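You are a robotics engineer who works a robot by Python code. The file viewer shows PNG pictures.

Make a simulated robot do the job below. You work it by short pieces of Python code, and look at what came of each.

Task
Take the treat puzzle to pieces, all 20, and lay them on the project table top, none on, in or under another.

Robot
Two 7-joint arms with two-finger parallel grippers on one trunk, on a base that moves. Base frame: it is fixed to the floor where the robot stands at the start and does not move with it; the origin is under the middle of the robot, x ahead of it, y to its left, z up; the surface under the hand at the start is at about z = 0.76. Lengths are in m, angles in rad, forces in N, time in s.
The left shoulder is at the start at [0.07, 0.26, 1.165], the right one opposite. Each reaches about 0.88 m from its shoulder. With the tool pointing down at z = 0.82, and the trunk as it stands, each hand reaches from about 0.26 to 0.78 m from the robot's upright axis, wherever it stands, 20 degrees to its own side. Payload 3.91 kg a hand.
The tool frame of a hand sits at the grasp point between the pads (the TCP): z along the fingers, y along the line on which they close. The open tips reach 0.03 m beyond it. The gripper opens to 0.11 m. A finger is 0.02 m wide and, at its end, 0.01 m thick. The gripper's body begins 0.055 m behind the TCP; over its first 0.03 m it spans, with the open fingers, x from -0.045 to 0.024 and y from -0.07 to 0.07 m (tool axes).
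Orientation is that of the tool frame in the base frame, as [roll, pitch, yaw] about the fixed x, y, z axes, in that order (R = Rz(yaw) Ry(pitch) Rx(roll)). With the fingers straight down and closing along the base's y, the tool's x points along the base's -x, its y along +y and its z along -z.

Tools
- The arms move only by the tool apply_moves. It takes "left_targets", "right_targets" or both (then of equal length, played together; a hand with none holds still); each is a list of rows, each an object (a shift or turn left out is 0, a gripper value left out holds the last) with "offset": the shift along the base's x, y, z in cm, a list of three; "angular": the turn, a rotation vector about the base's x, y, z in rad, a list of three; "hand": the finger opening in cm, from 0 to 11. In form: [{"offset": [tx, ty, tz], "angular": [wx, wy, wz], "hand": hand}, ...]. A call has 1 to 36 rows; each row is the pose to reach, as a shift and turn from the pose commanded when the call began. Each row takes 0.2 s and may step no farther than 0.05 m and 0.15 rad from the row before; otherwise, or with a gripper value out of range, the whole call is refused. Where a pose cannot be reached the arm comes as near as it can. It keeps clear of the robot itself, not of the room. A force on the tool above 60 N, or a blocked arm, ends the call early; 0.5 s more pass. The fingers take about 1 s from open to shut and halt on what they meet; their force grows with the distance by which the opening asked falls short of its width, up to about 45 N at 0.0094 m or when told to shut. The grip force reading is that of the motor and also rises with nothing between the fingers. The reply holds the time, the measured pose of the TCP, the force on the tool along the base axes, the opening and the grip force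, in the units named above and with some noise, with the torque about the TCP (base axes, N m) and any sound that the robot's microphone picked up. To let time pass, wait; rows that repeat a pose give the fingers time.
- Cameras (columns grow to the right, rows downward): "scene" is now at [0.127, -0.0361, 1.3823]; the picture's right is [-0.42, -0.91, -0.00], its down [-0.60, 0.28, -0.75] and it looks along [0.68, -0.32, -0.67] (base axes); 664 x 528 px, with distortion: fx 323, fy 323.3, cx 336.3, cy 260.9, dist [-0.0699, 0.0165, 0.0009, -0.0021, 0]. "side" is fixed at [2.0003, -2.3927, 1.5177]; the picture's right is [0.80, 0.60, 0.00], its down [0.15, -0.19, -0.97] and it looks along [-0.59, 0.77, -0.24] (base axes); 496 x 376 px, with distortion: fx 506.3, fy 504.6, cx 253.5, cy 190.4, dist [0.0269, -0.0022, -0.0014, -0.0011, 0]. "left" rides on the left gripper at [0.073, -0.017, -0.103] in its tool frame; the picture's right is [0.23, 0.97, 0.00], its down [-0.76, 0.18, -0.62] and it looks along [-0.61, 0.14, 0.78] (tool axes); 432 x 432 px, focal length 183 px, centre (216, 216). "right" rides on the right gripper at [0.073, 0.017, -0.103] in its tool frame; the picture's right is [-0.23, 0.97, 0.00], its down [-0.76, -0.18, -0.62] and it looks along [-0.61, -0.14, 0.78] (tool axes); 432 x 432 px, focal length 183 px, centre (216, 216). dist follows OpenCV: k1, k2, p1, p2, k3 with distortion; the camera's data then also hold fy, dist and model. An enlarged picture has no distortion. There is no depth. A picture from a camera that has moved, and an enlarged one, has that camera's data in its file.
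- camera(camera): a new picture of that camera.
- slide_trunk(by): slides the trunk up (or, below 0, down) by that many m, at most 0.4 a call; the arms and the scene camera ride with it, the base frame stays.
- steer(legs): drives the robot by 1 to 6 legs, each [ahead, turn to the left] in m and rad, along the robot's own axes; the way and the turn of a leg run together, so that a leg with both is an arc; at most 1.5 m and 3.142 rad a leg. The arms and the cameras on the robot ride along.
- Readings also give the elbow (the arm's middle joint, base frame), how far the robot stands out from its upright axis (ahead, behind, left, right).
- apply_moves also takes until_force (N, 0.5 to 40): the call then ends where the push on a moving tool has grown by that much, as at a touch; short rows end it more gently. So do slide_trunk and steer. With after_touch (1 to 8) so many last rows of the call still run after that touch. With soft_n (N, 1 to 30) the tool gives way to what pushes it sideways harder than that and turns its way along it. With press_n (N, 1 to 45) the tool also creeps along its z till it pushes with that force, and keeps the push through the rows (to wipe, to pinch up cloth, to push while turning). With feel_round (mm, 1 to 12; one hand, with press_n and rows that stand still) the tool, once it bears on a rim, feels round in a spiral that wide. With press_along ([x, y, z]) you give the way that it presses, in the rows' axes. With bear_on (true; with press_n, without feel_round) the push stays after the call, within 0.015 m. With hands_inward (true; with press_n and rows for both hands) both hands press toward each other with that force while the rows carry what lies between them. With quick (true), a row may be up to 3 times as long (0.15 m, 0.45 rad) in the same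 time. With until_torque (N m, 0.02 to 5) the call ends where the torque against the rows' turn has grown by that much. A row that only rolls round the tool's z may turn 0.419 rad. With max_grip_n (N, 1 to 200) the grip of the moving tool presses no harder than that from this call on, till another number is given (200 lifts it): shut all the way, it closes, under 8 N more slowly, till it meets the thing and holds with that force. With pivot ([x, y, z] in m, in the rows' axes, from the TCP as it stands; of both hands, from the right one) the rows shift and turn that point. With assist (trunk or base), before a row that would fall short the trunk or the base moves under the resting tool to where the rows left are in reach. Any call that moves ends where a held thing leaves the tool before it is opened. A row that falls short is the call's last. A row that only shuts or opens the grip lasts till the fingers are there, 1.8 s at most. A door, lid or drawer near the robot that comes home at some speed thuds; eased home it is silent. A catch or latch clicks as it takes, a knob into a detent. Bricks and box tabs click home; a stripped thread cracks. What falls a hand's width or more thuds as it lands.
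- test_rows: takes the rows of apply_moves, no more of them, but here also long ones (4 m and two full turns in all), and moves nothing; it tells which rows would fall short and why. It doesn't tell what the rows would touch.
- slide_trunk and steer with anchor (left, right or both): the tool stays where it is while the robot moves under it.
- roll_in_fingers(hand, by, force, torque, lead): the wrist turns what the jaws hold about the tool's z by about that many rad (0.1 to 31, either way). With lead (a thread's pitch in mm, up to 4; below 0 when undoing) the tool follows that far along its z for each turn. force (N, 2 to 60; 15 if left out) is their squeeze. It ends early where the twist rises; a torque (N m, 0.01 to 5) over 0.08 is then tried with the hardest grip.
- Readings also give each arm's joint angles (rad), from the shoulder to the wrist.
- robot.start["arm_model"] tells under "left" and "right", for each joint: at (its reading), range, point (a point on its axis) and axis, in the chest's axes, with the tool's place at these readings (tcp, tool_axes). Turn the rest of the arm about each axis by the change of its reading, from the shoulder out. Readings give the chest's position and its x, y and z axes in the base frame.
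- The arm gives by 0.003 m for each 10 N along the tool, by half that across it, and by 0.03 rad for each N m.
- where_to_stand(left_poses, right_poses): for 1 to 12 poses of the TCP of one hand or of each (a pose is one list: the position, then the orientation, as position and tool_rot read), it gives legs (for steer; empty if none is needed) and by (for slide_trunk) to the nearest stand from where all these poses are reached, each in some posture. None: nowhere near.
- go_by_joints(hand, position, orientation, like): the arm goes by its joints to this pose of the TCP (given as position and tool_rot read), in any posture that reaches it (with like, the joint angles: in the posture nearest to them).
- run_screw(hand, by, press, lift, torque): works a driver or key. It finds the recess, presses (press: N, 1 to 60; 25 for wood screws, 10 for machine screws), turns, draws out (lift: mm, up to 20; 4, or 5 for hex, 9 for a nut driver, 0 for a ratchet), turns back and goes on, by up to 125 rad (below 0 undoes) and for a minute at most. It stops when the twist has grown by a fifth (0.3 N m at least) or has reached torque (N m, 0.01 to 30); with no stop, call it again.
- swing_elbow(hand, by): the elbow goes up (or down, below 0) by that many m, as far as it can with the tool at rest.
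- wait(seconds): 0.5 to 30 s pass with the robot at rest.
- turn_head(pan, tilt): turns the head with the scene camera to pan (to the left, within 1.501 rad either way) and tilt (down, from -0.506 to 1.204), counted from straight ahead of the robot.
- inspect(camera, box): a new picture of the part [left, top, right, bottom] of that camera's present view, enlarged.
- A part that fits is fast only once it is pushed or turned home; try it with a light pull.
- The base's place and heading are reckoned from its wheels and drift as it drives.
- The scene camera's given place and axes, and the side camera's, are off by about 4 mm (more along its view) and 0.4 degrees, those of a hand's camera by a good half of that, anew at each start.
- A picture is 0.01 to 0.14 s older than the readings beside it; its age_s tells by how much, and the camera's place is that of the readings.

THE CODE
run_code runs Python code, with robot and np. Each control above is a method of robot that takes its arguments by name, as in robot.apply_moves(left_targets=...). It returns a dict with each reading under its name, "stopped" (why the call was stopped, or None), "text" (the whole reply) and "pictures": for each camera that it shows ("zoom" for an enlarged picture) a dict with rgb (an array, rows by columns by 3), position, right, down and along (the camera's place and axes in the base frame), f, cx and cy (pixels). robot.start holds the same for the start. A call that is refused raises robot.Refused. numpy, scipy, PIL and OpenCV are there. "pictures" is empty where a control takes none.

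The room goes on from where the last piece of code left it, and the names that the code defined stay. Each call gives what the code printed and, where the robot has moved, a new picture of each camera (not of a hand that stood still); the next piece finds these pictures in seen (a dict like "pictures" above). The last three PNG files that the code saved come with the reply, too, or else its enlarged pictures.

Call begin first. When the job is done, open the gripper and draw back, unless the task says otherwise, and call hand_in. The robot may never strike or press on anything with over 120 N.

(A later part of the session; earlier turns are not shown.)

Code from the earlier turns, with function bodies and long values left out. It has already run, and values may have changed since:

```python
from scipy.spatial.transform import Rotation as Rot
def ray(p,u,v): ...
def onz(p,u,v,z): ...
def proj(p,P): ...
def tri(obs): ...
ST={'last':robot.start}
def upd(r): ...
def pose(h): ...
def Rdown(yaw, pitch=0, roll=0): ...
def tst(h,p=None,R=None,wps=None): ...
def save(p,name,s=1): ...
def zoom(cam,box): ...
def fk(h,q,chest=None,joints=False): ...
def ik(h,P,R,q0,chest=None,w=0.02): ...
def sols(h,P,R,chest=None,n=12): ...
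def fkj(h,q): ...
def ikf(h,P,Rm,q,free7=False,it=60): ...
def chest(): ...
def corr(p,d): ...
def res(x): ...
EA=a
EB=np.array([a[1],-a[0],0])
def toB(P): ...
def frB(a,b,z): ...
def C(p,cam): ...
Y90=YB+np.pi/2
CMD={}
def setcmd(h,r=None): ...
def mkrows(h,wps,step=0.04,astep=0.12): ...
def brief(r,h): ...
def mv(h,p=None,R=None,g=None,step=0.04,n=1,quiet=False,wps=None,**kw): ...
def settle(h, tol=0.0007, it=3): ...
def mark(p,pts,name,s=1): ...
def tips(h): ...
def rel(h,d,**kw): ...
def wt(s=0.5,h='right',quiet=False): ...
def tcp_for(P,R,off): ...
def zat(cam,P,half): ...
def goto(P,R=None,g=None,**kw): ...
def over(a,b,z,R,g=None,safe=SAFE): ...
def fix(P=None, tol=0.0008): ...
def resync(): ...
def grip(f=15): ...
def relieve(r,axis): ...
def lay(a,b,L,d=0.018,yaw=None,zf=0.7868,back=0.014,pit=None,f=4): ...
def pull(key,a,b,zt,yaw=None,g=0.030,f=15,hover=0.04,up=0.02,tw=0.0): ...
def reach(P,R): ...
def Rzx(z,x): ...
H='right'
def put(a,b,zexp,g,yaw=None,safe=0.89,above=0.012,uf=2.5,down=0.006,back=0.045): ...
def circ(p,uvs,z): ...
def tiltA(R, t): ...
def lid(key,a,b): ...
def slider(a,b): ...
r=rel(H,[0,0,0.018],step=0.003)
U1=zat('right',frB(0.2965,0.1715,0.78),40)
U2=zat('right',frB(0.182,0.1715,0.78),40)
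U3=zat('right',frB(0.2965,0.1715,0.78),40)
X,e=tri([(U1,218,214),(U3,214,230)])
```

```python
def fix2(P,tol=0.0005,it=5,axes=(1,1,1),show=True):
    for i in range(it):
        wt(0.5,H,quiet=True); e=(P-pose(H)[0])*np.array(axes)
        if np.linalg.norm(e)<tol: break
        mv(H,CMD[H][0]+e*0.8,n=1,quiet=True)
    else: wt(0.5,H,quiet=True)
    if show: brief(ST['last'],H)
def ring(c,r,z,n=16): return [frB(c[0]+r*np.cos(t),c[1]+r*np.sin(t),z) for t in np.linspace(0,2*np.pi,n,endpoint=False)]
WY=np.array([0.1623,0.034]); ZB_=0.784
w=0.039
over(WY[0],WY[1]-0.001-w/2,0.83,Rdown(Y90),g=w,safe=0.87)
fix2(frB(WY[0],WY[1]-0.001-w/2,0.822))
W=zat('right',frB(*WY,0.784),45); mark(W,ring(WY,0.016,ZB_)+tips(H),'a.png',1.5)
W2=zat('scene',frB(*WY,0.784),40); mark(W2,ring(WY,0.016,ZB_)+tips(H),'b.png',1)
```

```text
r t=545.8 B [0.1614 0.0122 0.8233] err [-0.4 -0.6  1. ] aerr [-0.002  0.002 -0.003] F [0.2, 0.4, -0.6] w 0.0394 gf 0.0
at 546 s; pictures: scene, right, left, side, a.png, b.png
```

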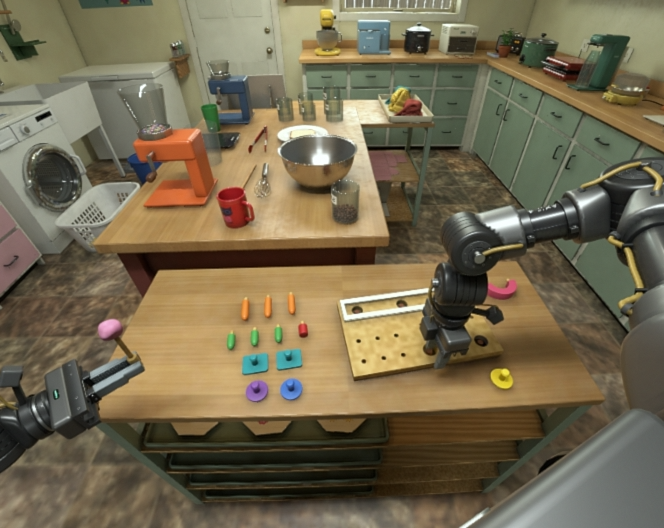

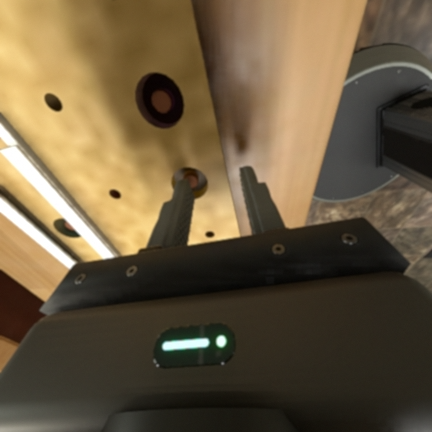

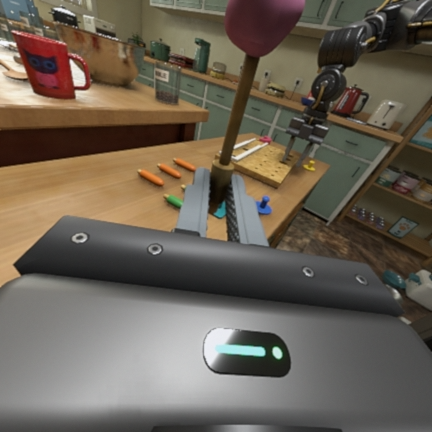

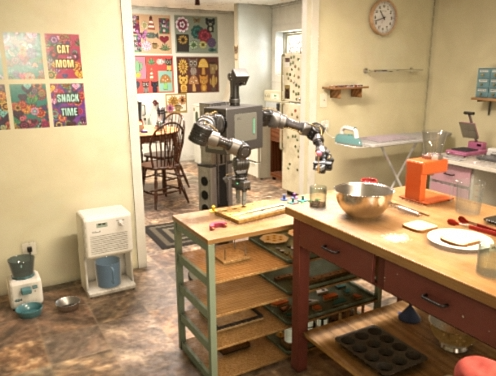

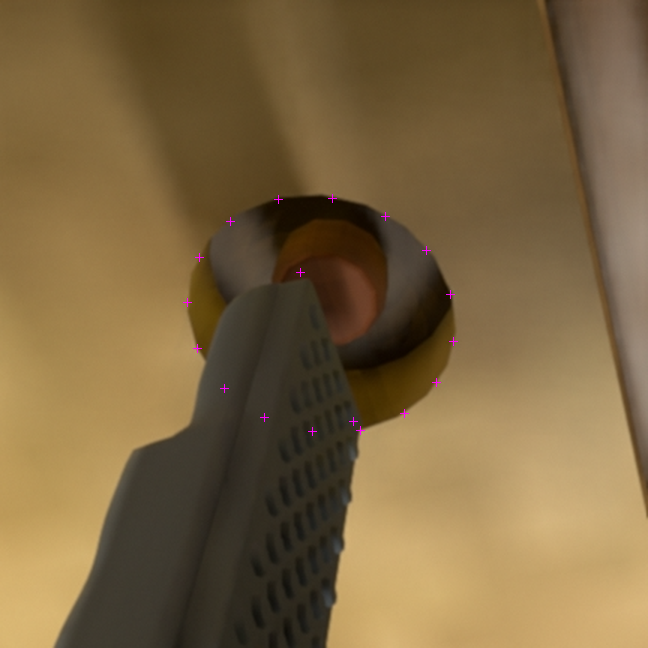

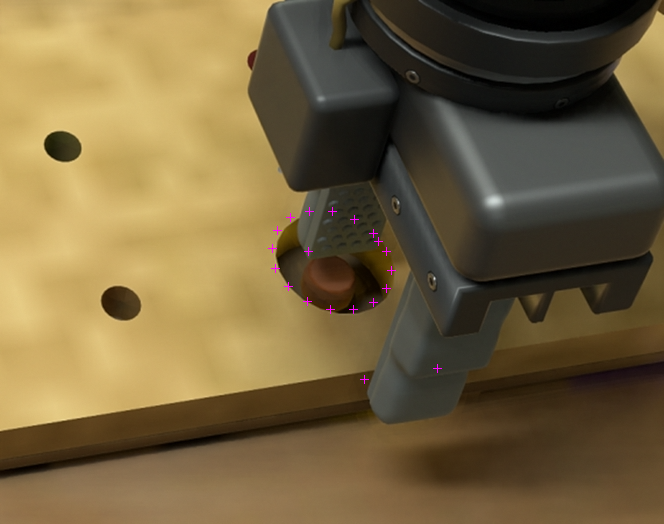

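```python
r=rel(H,[0,0,-0.016],step=0.0007,until_force=2.0); wt()
W=zat('right',frB(*WY,0.784),45); save(W,'a.png',1)
r=rel(H,[0,0,-0.0007],n=2); wt()
r=rel(H,-EB*0.008,step=0.001); wt()
W=zat('right',frB(*WY,0.784),45); save(W,'b.png',1)
r=rel(H,[0,0,0.007],step=0.002); wt()
W=zat('right',frB(*WY,0.784),45); save(W,'c.png',1)
```

```text
r t=550.8 B [0.1619 0.0125 0.8101] err [-0.  -0.2  0. ] aerr [-0.002  0.002 -0.003] F [0.4, -0.8, 0.6] w 0.0393 gf 0.1
   >> stopped in row 22 (right hand): the force on the tool changed by as much as was asked; the commanded pose now lies on the row's line, as far along as the tool got
r t=551.3 B [0.1619 0.0125 0.8101] err [-0.  -0.2  0. ] aerr [-0.002  0.002 -0.003] F [-0.3, -0.1, 0.5] w 0.0393 gf 0.1
r t=551.7 B [0.1619 0.0124 0.81  ] err [-0.1 -0.2  0.6] aerr [-0.004  0.002 -0.003] F [0.3, 0.5, 2.2] w 0.0393 gf 0.0
r t=552.2 B [0.1619 0.0124 0.8099] err [-0.1 -0.2  0.5] aerr [-0.004  0.002 -0.003] F [-1.0, -0.5, 2.8] w 0.0393 gf 0.0
r t=554.0 B [0.1619 0.0045 0.8095] err [-0.  -0.2  0.1] aerr [-0.004 -0.004 -0.003] F [0.7, 0.4, 2.3] w 0.0394 gf 0.2
r t=554.5 B [0.1619 0.0044 0.8095] err [-0.1 -0.2  0.1] aerr [-0.004 -0.004 -0.003] F [1.3, 0.3, 2.7] w 0.0394 gf 0.5
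r t=555.8 B [0.1623 0.0049 0.8166] err [0.5 0.1 0.2] aerr [-0.004  0.002 -0.003] F [0.7, -0.3, 1.0] w 0.0393 gf 0.0
r t=556.3 B [0.1622 0.005  0.8166] err [ 0.5 -0.   0.2] aerr [-0.004  0.002 -0.003] F [-1.0, -0.2, -0.3] w 0.0393 gf 0.1
at 556 s; pictures: scene, right, side, a.png, b.png, c.png
```

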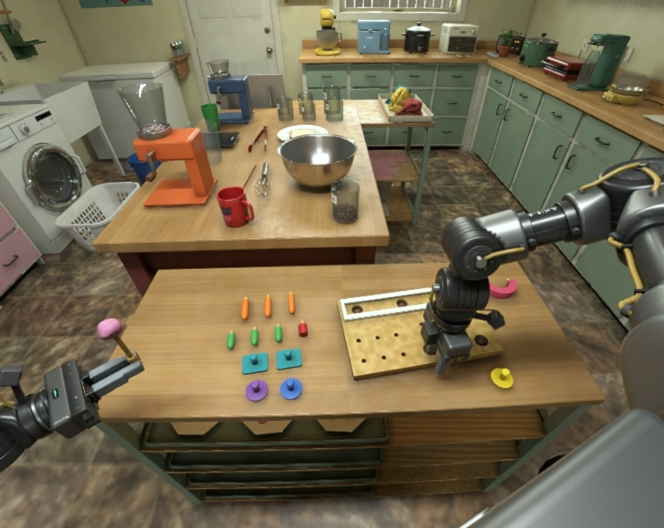

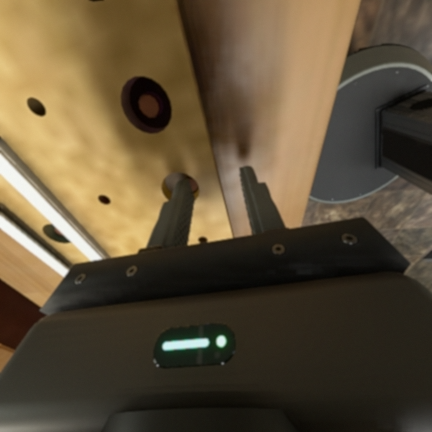

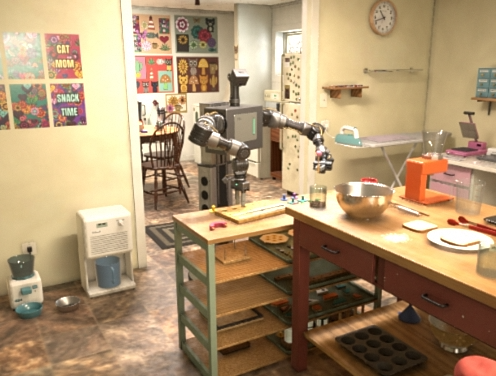

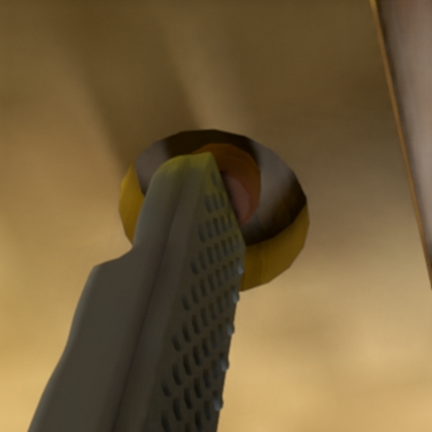

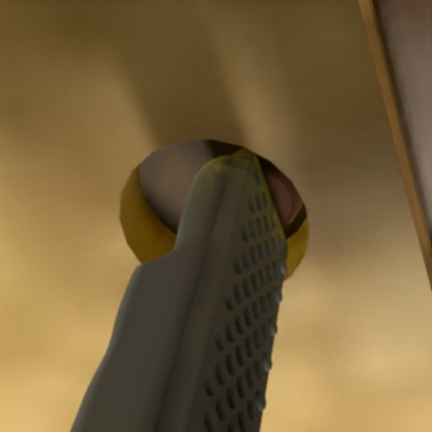

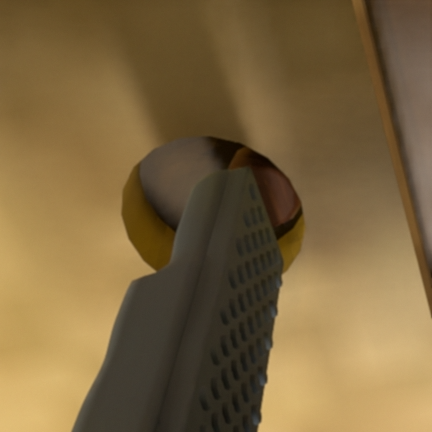

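```python
fix2(frB(WY[0],0.0150,0.8166),it=3)
W=zat('right',frB(*WY,0.784),45); save(W,'a.png',1)
r=rel(H,[0,0,-0.018],step=0.0007,until_force=2.0); wt()
W=zat('right',frB(*WY,0.784),45); save(W,'b.png',1)
W2=zat('scene',frB(*WY,0.784),40); save(W2,'c.png')
```

```text
r t=560.0 B [0.1629 0.0139 0.816 ] err [-0.8  0.2 -0.7] aerr [-0.004  0.002 -0.003] F [0.7, 0.7, 0.3] w 0.0393 gf 0.0
r t=565.6 B [0.163  0.0143 0.7995] err [-0.4  0.2  0. ] aerr [-0.004  0.002 -0.003] F [0.3, 0.4, 0.5] w 0.0393 gf 0.1
   >> stopped in row 25 (right hand): the force on the tool changed by as much as was asked; the commanded pose now lies on the row's line, as far along as the tool got
r t=566.1 B [0.163  0.0143 0.7995] err [-0.4  0.2  0. ] aerr [-0.004  0.002 -0.003] F [0.2, 0.8, 0.0] w 0.0393 gf 0.1
at 566 s; pictures: scene, right, side, a.png, b.png, c.png
```

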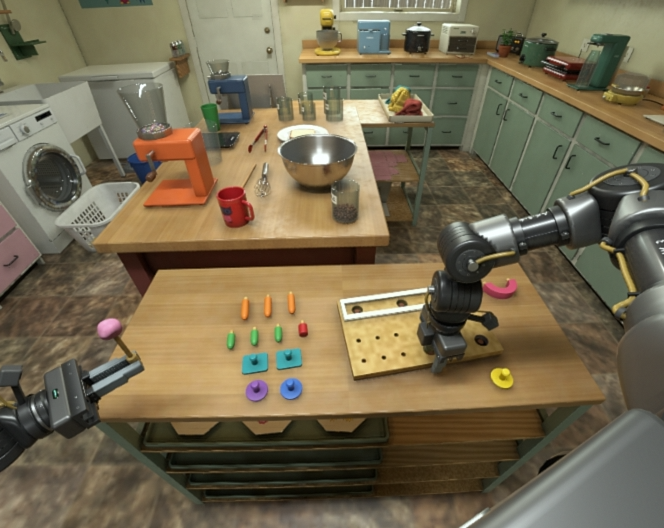

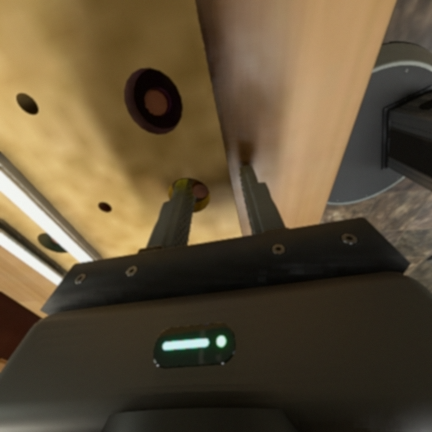

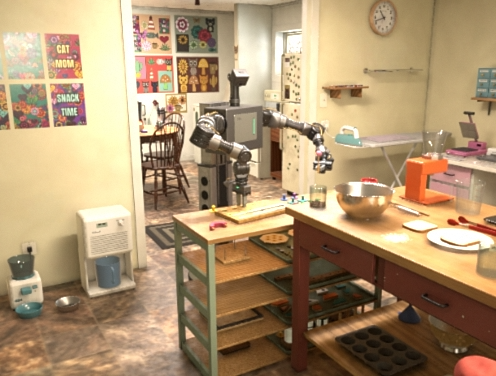

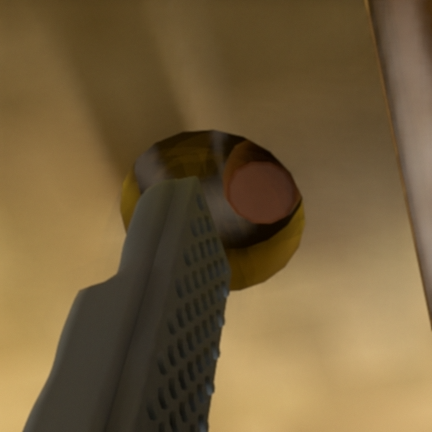

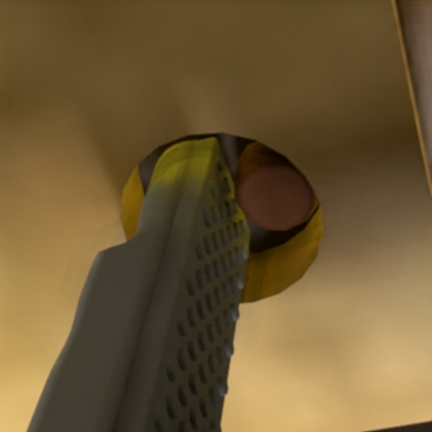

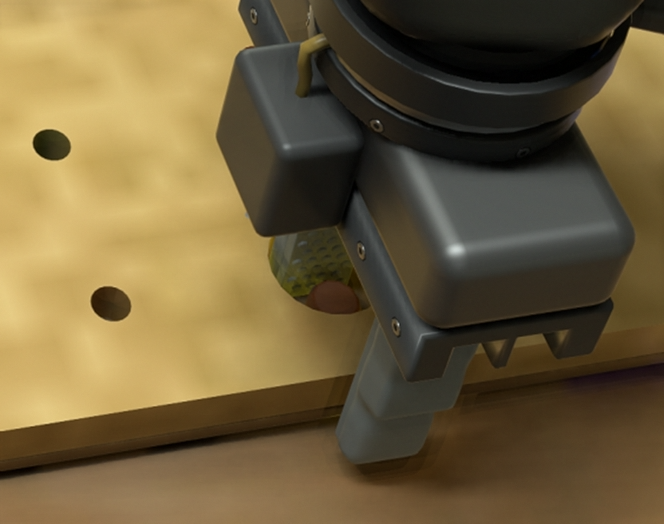

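```python
rel(H,[0,0,0.0007],n=2,quiet=True)
r=mv(H,g=0.0,n=3,max_grip_n=2); wt(1)
W=zat('right',frB(*WY,0.784),45); save(W,'a.png',1)
r=rel(H,[0,0,0.005],step=0.0006); wt()
W=zat('right',frB(*WY,0.784),45); save(W,'b.png',1)
```

```text
r t=572.1 B [0.1632 0.0164 0.8008] err [ 1.7 -0.2  0.6] aerr [-0.002 -0.003 -0.004] F [3.7, -0.7, -0.1] w 0.0325 gf 1.6
r t=573.5 B [0.1632 0.0164 0.8008] err [ 1.7 -0.2  0.6] aerr [-0.002 -0.003 -0.004] F [3.4, -0.1, 0.6] w 0.0325 gf 2.1
r t=577.4 B [0.1641 0.0165 0.8062] err [2.  0.7 1. ] aerr [-0.003 -0.006 -0.006] F [3.9, -0.6, -0.7] w 0.033 gf 2.1
r t=578.3 B [0.1642 0.0166 0.8065] err [2.1 0.8 1.3] aerr [-0.003 -0.006 -0.004] F [3.2, -0.8, -0.6] w 0.033 gf 2.5
at 580 s; pictures: scene, right, left, side, a.png, b.png
```

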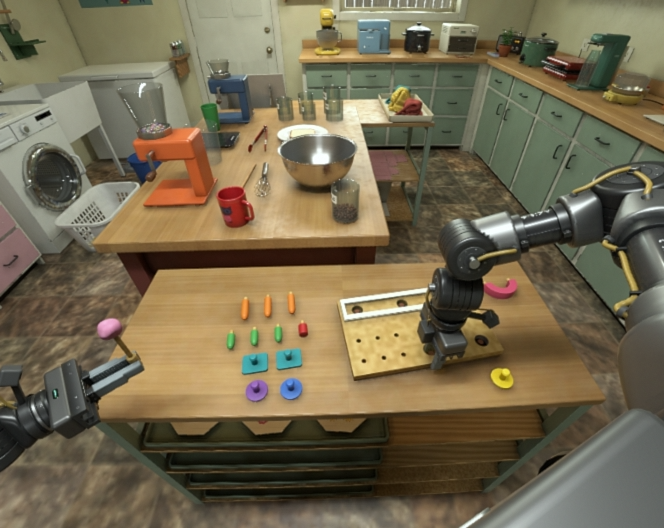

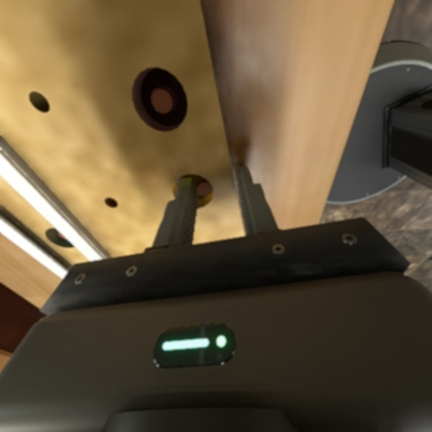

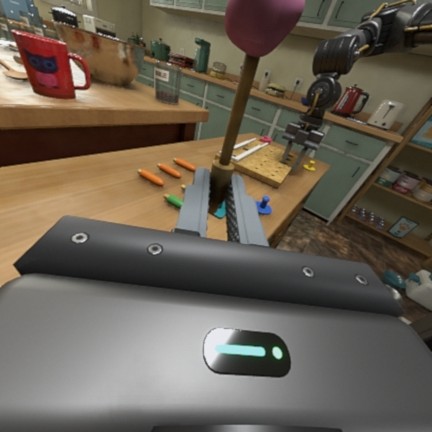

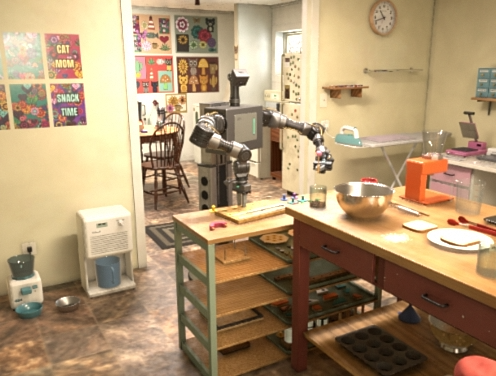

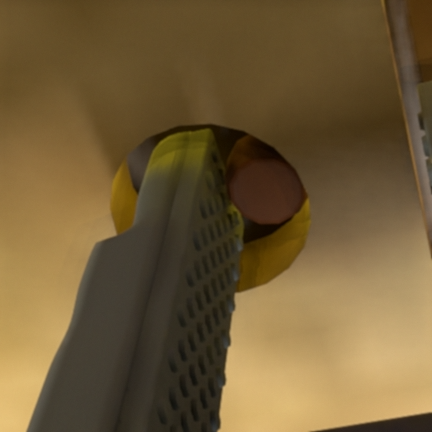

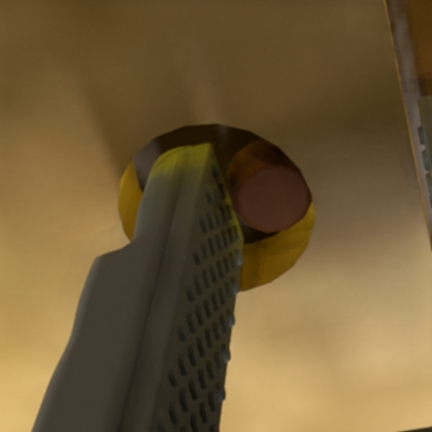

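```python
r=rel(H,[0,0,0.004],step=0.0005); wt()
W=zat('right',frB(WY[0],0.025,0.784),45); save(W,'a.png',1)
r=rel(H,[0,0,0.003],step=0.0005); wt()
W=zat('right',frB(WY[0],0.025,0.784),45); save(W,'b.png',1)
```

```text
r t=583.8 B [0.1628 0.0169 0.8103] err [ 2.  -0.7  1.1] aerr [-0.003 -0.006 -0.004] F [2.3, -0.9, 0.3] w 0.0329 gf 1.9
r t=584.7 B [0.1629 0.0168 0.8104] err [ 2.  -0.6  1.2] aerr [-0.003 -0.006 -0.004] F [3.5, 0.1, -0.8] w 0.0329 gf 1.6
r t=587.9 B [0.1627 0.016  0.8127] err [ 1.2 -0.5  0.5] aerr [-0.003 -0.007 -0.004] F [6.8, -1.5, -0.3] w 0.0331 gf 3.1
r t=588.8 B [0.1627 0.0159 0.8128] err [ 1.1 -0.5  0.6] aerr [-0.006 -0.009 -0.003] F [6.4, -1.4, -1.4] w 0.0331 gf 2.4
at 590 s; pictures: scene, right, side, a.png, b.png
```

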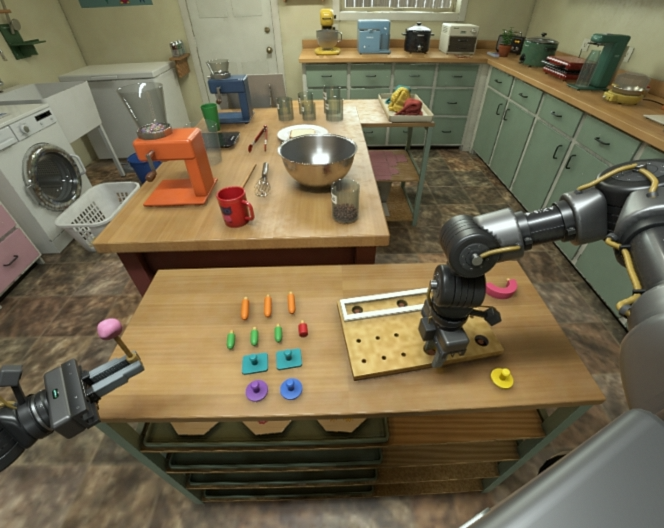

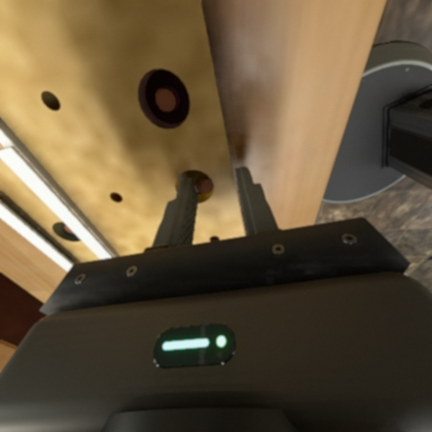

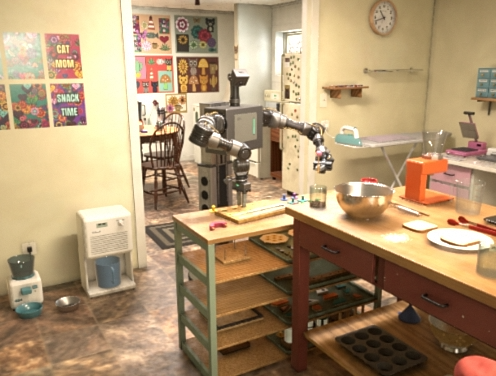

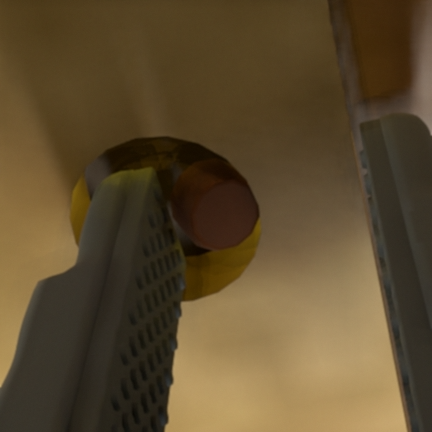

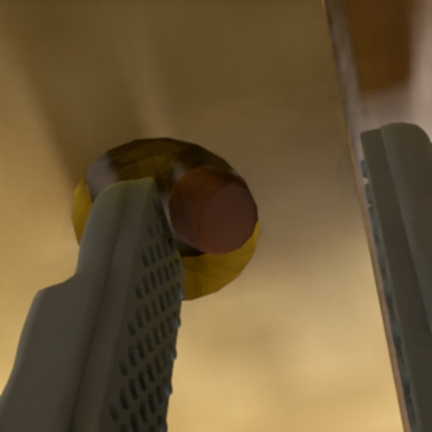

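```python
def strip(ims,name,cols=3):
    ims=[i['rgb'] if isinstance(i,dict) else i for i in ims]
    while len(ims)%cols: ims.append(np.zeros_like(ims[0]))
    save(np.vstack([np.hstack(ims[i:i+cols]) for i in range(0,len(ims),cols)]),name)
ims=[]
rel(H,EB*0.0007,n=2,quiet=True); wt()
for i in range(3):
    F=np.array(ST['last']['right_force'])@EB
    rel(H,np.array([0,0,0.001])+EB*(np.clip((F-3.5)*0.0002,0,0.0008)),n=2,quiet=True); r=wt()
    ims.append(zoom('right',[165,140,255,230]))
    if r['right_grip_width']<0.028: break
strip(ims,'a.png')
W2=zat('scene',frB(*WY,0.784),40); save(W2,'b.png')
W2=zat('side',frB(*WY,0.784),25); save(W2,'c.png')
```

```text
r t=593.8 B [0.1625 0.0162 0.8131] err [ 0.7 -0.6  0.9] aerr [-0.004 -0.007 -0.003] F [4.6, 0.0, -0.1] w 0.0332 gf 2.7
r t=595.6 B [0.1631 0.0163 0.8132] err [0.8 0.  0. ] aerr [-0.004 -0.007 -0.003] F [2.9, -0.5, 0.2] w 0.0329 gf 2.2
r t=598.0 B [0.1632 0.0174 0.8151] err [ 1.9 -0.2  0.9] aerr [-0.004 -0.007 -0.003] F [4.3, -0.5, 0.6] w 0.0329 gf 2.5
r t=601.6 B [0.1627 0.0162 0.8159] err [ 0.4 -0.3  0.7] aerr [ 0.     0.001 -0.004] F [0.4, -0.1, -0.9] w 0.0004 gf 0.1
at 602 s; pictures: scene, right, left, side, a.png, b.png, c.png
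```

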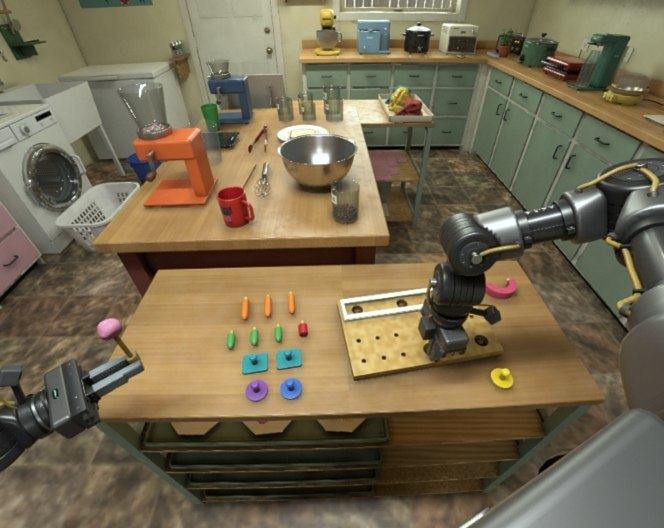

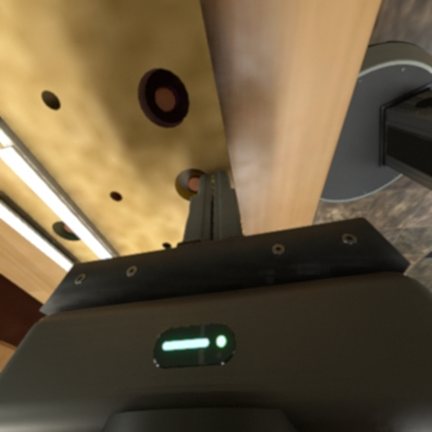

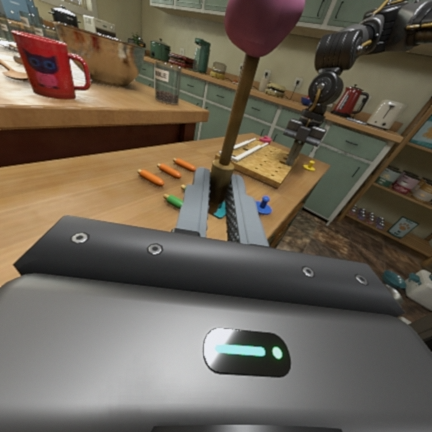

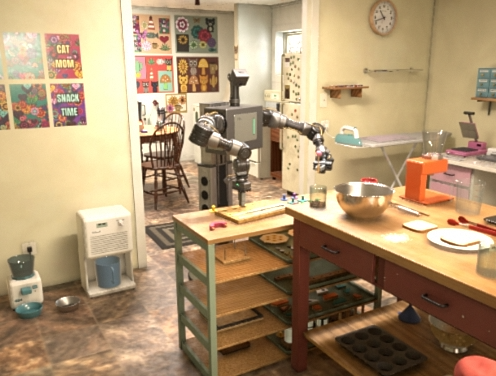

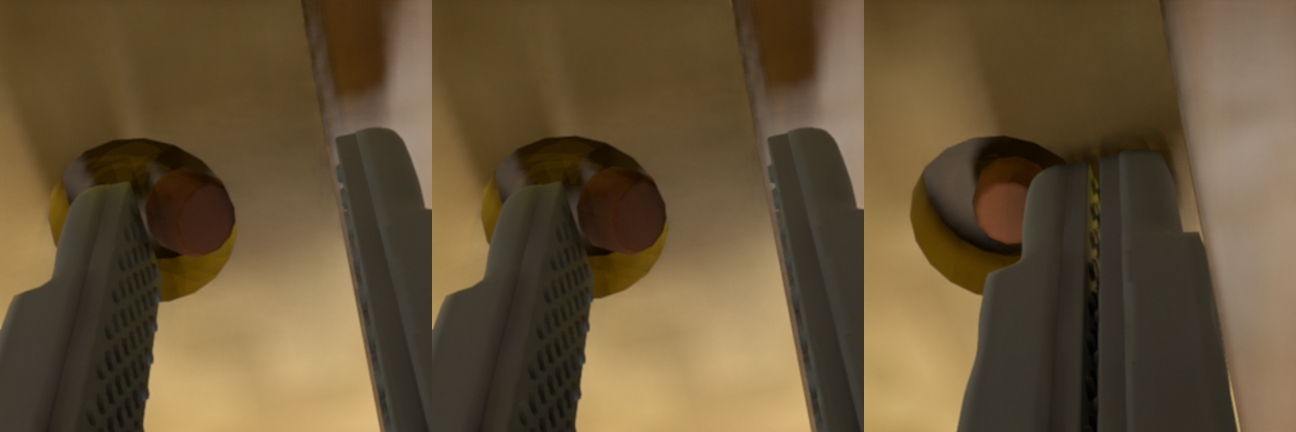

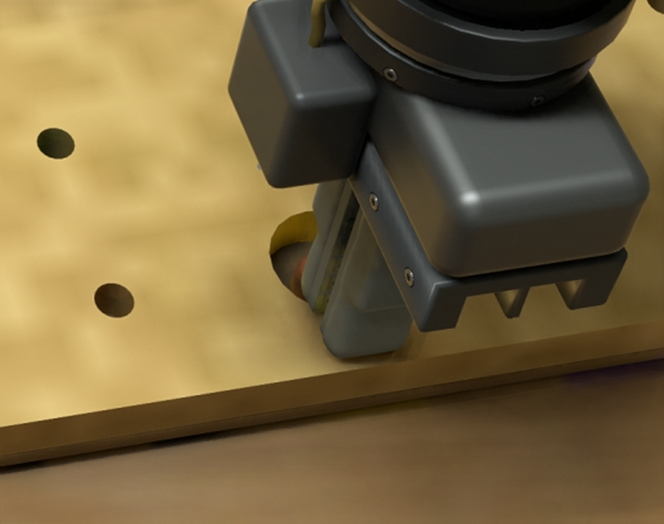

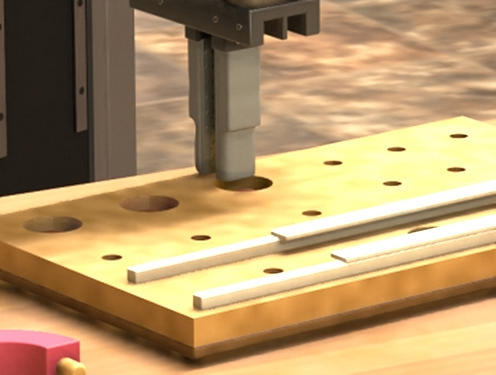

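```python
rel(H,[0,0,0.012],step=0.004,quiet=True)
mv(H,frB(0.205,0.058,0.822),g=0.012,max_grip_n=15,quiet=True)
r=rel(H,[0,0,-0.014],step=0.0007,until_force=2.0); wt()
rel(H,[0,0,0.015],step=0.005,quiet=True)
mv(H,frB(0.215,0.034,0.85),g=0.039,quiet=True); wt()
Q1=zat('right',frB(*WY,0.78),45); mark(Q1,ring(WY,0.016,ZB_),'a.png',1)
Q2=zat('right',frB(0.0995,0.034,0.78),45); mark(Q2,ring((0.0995,0.034),0.016,ZB_),'b.png',1)
```

```text
r t=606.8 B [0.2061 0.0578 0.8154] err [0.1 1.1 0. ] aerr [ 0.002 -0.002 -0.004] F [0.8, 0.4, -0.6] w 0.0122 gf 0.0
   >> stopped in row 14 (right hand): the force on the tool changed by as much as was asked; the commanded pose now lies on the row's line, as far along as the tool got
r t=607.3 B [0.2061 0.0578 0.8154] err [0.1 1.1 0. ] aerr [ 0.     0.001 -0.004] F [0.1, 0.3, 0.1] w 0.0122 gf 0.4
r t=609.8 B [0.2148 0.0343 0.8482] err [ 0.3 -0.3 -1.8] aerr [ 0.002 -0.002 -0.004] F [-0.4, 0.1, -1.0] w 0.0393 gf 0.1
at 610 s; pictures: scene, right, side, a.png, b.png
```

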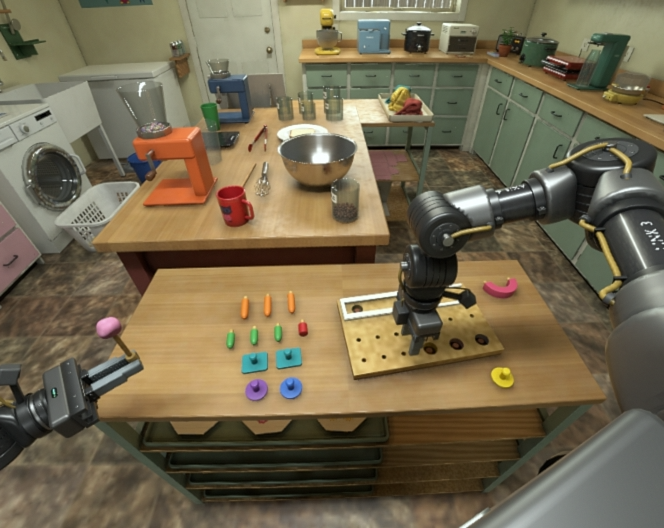

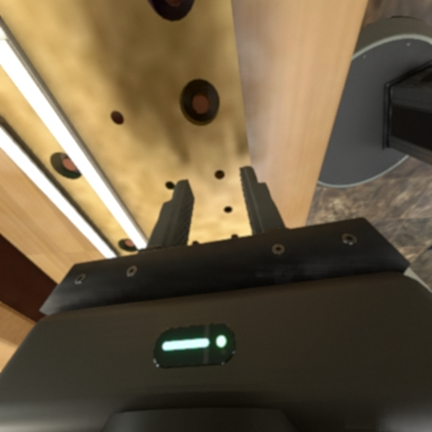

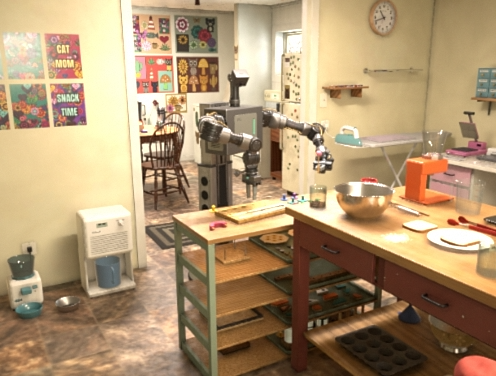

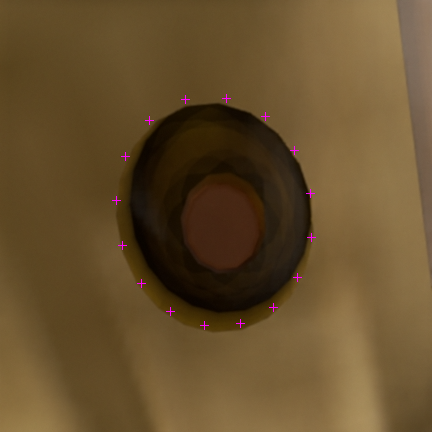

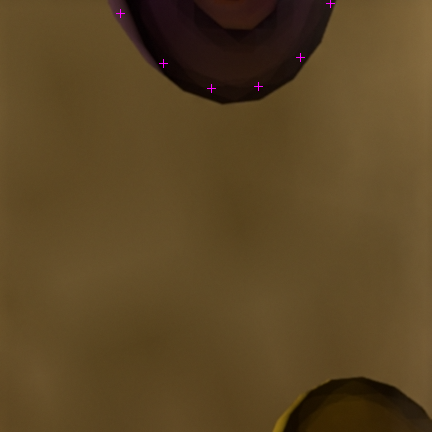

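```python
ZB_=0.7854; ZF=0.7695; ZTT=0.780
print(toB(onz(Q1,222,226,ZTT)),circ(Q1,[(116,205),(212,103),(312,222),(215,332)],ZB_))
def drag(W,bt,w=0.039,rw=0.016):
    # far finger's end face drags the treat (centre bt) to the near wall
    c=bt-0.001-w/2
    over(W[0],c,0.822,Rdown(Y90),g=w,safe=max(0.83,min(0.87,CMD[H][0][2])))
    fix2(frB(W[0],c,0.820),it=2,tol=0.0008)
    r=rel(H,[0,0,-0.013],step=0.0007,until_force=2.0,quiet=True); r=wt()
    assert abs(pose(H)[0][2]-0.81)<0.0018
    rel(H,[0,0,-0.0007],n=2,quiet=True)
    d=bt-(W[1]-rw+0.0068)-0.0005
    r=rel(H,-EB*d,step=0.001)
    r=rel(H,[0,0,0.008],step=0.002,quiet=True)
TH=np.radians(8)
def rollB(th):
    R=Rot.from_rotvec(EA*th)*Rdown(Y90)
    if R.apply([0,0,1])@EB>0: R=Rot.from_rotvec(-EA*th)*Rdown(Y90)
    return R
def tcpA(a,b,z,w,th):
    u=np.cos(th)*EB-np.array([0,0,np.sin(th)]); t=-np.sin(th)*EB-np.array([0,0,np.cos(th)])
    return frB(a,b,z)-0.03*t-u*w/2
def edgeA(th):
    u=np.cos(th)*EB-np.array([0,0,np.sin(th)]); t=-np.sin(th)*EB-np.array([0,0,np.cos(th)])
    return toB(pose(H)[0]+0.03*t+u*ST['last'][H+'_grip_width']/2)
def insert(W,w=0.039,th=TH,db=-0.0003):
    P=tcpA(W[0],W[1]+db,ZB_+0.004,w+0.0003,th)
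    mv(H,P,rollB(th),step=0.004,quiet=True); fix2(P,it=3,tol=0.0006)
    z=zoom('right',[155,140,255,240])
    r=rel(H,[0,0,-0.021],step=0.0007,until_force=2.0,quiet=True); wt(); print('A edge',edgeA(th))
    return [z,zoom('right',[155,140,255,240])]
WY=np.array([0.1628,0.034])
drag(WY,0.0332)
ims=insert(WY); strip(ims,'a.png',2)
```

```text
[0.1639 0.0335 0.78  ] (array([0.1629, 0.0342]), np.float64(0.031788506689512185))
r t=613.9 B [0.1626 0.0118 0.8197] err [-0.5  0.3 -1.2] aerr [ 0.002 -0.002 -0.006] F [0.2, 0.0, 0.4] w 0.0393 gf 0.0
r t=617.8 B [0.163  0.0134 0.8106] err [1.1 0.2 0. ] aerr [ 0.002 -0.002 -0.004] F [-0.2, 0.0, 1.1] w 0.0393 gf 0.0
   >> stopped in row 17 (right hand): the force on the tool changed by as much as was asked; the commanded pose now lies on the row's line, as far along as the tool got
r t=618.3 B [0.163  0.0134 0.8107] err [1.1 0.2 0.1] aerr [ 0.002 -0.002 -0.004] F [-0.8, 0.0, 0.6] w 0.0393 gf 0.1
r t=620.6 B [0.1611 0.0047 0.8098] err [-0.2 -1.3 -0.1] aerr [ 0.001 -0.004 -0.004] F [0.4, -1.1, 2.8] w 0.0395 gf 0.3
r t=626.4 B [0.1614 0.0188 0.8227] err [ 0.5 -1.2 -0.3] aerr [-0.003 -0.002 -0.003] F [-0.2, -1.1, -0.3] w 0.0396 gf 0.2
r t=632.7 B [0.1629 0.018  0.8031] err [0.1 0.4 0. ] aerr [-0.003 -0.002 -0.003] F [-0.5, -0.2, 0.6] w 0.0391 gf 0.0
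   >> stopped in row 29 (right hand): the force on the tool changed by as much as was asked; the commanded pose now lies on the row's line, as far along as the tool got
r t=633.2 B [0.1629 0.0181 0.8031] err [0.2 0.4 0. ] aerr [-0.003 -0.002 -0.003] F [-0.4, 0.0, 0.7] w 0.0391 gf 0.1
A edge [0.1629 0.0332 0.7707]
at 633 s; pictures: scene, right, side, a.png
```

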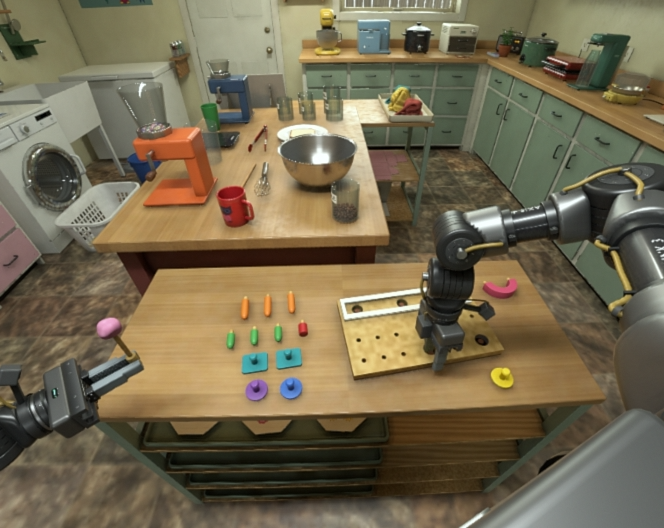

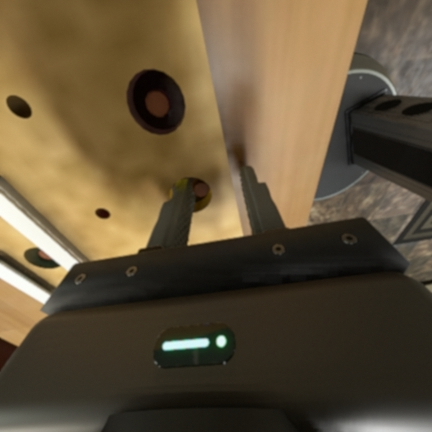

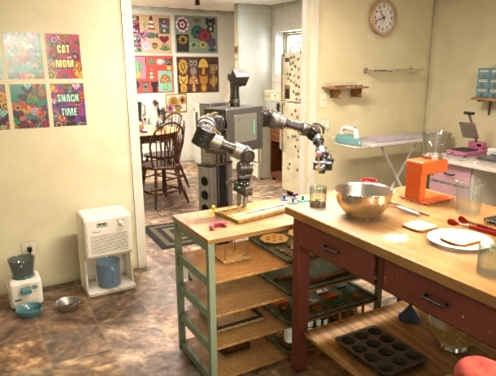

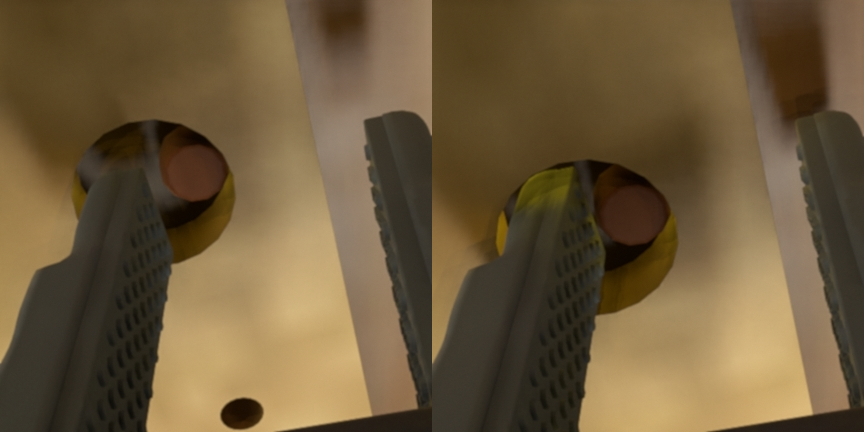

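```python
def scoop(th=TH,f=2,clear=0.001):
    rel(H,[0,0,0.0004],n=1,quiet=True)
    mv(H,g=0.0,n=3,max_grip_n=f,quiet=True); r=ST['last']; brief(r,H)
    w=r['right_grip_width']; p=CMD[H][0].copy(); pm=pose(H)[0]
    z1=ZB_+clear+0.03*np.cos(th)-w/2*np.sin(th); z2=ZB_+clear+0.03*np.cos(th)-0.0068*np.sin(th)
    P1=p.copy(); P1[2]=z1
    P2=p+EB*((w-0.0135)/2+0.0025); P2[2]=z2
    r=mv(H,wps=[dict(p=P1,step=0.002),dict(p=P1,n=1),dict(p=P2,step=0.0009)])
    return zoom('right',[155,140,255,240])
z=scoop()
```

```text
r t=639.1 B [0.1629 0.0193 0.8038] err [1.4 0.1 0.3] aerr [-0.005 -0.009 -0.005] F [2.5, -1.5, -0.4] w 0.0339 gf 1.9
r t=644.0 B [0.1626 0.0304 0.8162] err [-0.3  0.2  1. ] aerr [-0.003 -0.002 -0.003] F [0.3, -0.2, -0.2] w 0.0 gf 34.9
at 644 s; pictures: scene, right, side, 736_zoom.png
```

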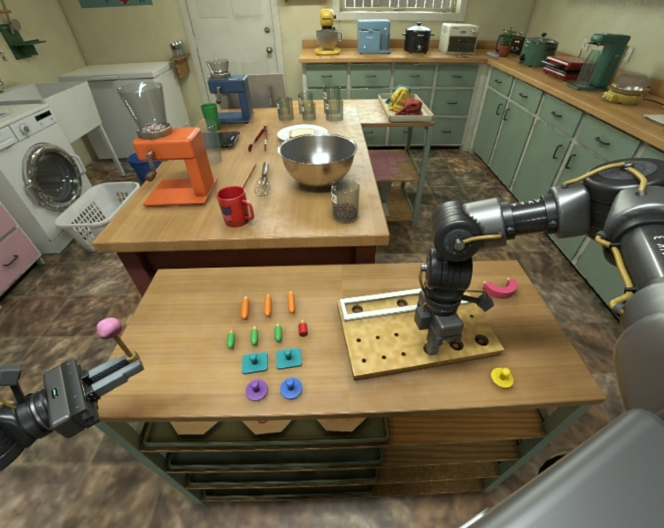

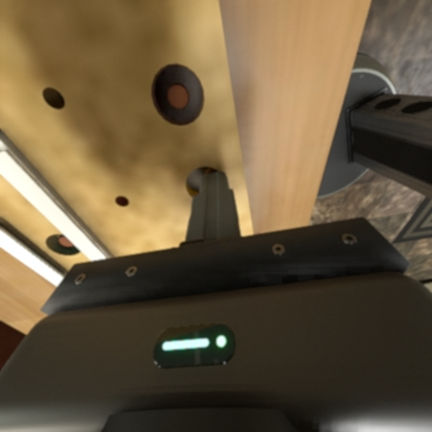

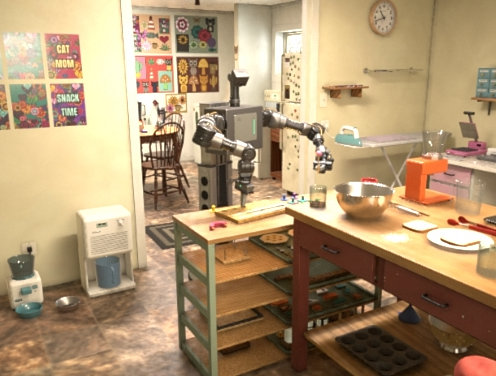

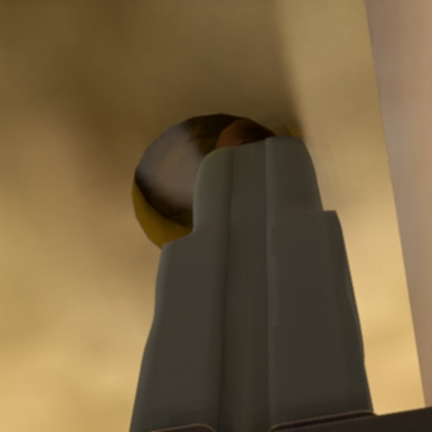

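```python
rel(H,[0,0,0.008],step=0.004,quiet=True)
mv(H,g=0.039,n=3,quiet=True)
ims=insert(WY,th=0.0,db=0.0005); strip(ims,'a.png',2)
```

```text
r t=650.7 B [0.1637 0.0151 0.8182] err [-0.1  1.5 -0.7] aerr [-0.004  0.    -0.002] F [0.9, 1.2, 0.5] w 0.0389 gf 0.1
r t=657.3 B [0.1636 0.0156 0.8002] err [0.3 1.2 0. ] aerr [-0.004  0.    -0.002] F [0.0, -1.1, -0.8] w 0.0389 gf 0.0
   >> stopped in row 30 (right hand): the force on the tool changed by as much as was asked; the commanded pose now lies on the row's line, as far along as the tool got
r t=657.8 B [0.1636 0.0156 0.8002] err [0.3 1.2 0. ] aerr [-0.004  0.    -0.002] F [0.0, 0.8, 0.4] w 0.0389 gf 0.0
A edge [0.1636 0.035  0.7702]
at 658 s; pictures: scene, right, side, a.png
```

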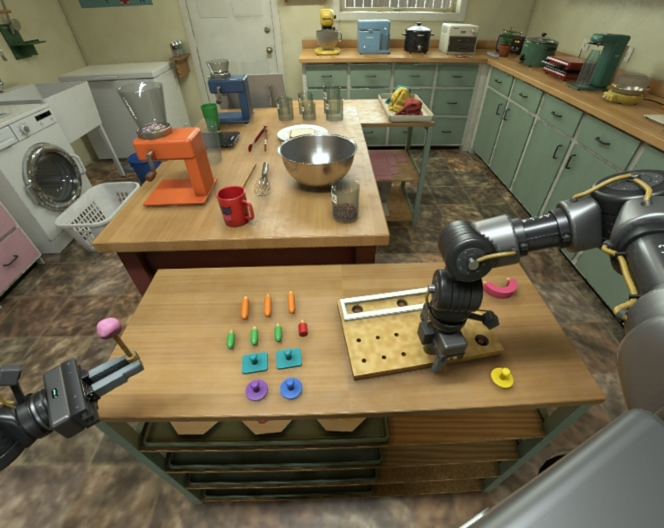

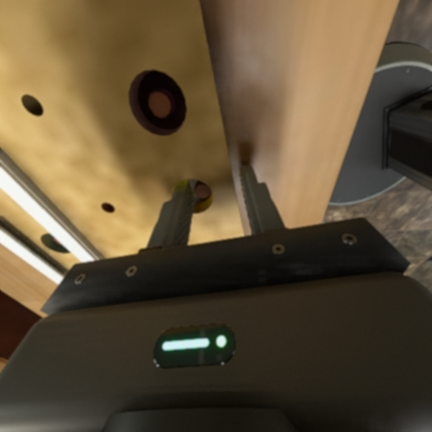

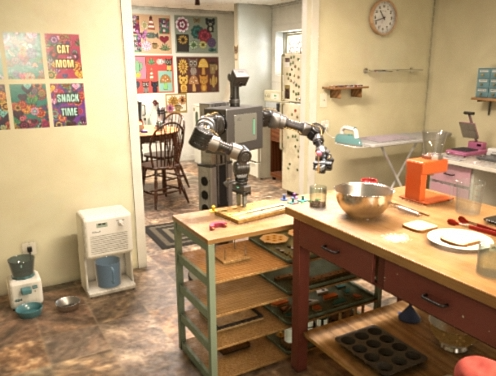

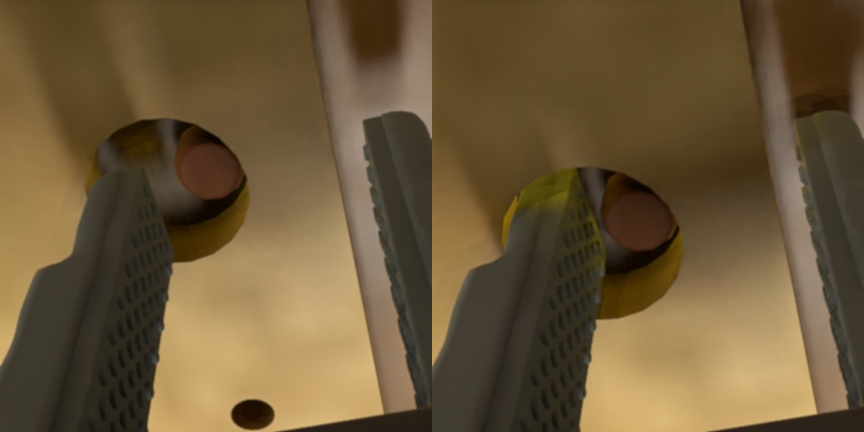

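```python
mv(H,g=0.0,n=3,max_grip_n=2)
BOX=[165,140,255,230]
i0=C(zoom('right',BOX),'right')
r=rel(H,[0,0,0.011],step=0.04)
i1=C(zoom('right',BOX),'right')
s1=zoom('side',[222,190,262,220]); save(s1,'b.png')
strip([i0,i1],'a.png',2)
for im,n in ((i0,0),(i1,1)):
    print([proj(im,frB(0.1628,0.0248,z)).round() for z in (0.780,0.7854,0.791)])
```

```text
r t=663.4 B [0.1632 0.017  0.8001] err [ 1.6  0.5 -0.1] aerr [-0.004 -0.003 -0.   ] F [1.4, -1.6, 0.3] w 0.031 gf 5.3
r t=665.1 B [0.1629 0.0161 0.8089] err [ 0.6  0.4 -2.3] aerr [-0.004 -0.004 -0.001] F [1.8, -0.2, -2.9] w 0.0311 gf 5.5
[array([194., 253.]), array([193., 271.]), array([191., 291.])]
[array([189., 223.]), array([188., 239.]), array([186., 257.])]
at 667 s; pictures: scene, right, left, side, b.png, a.png
```

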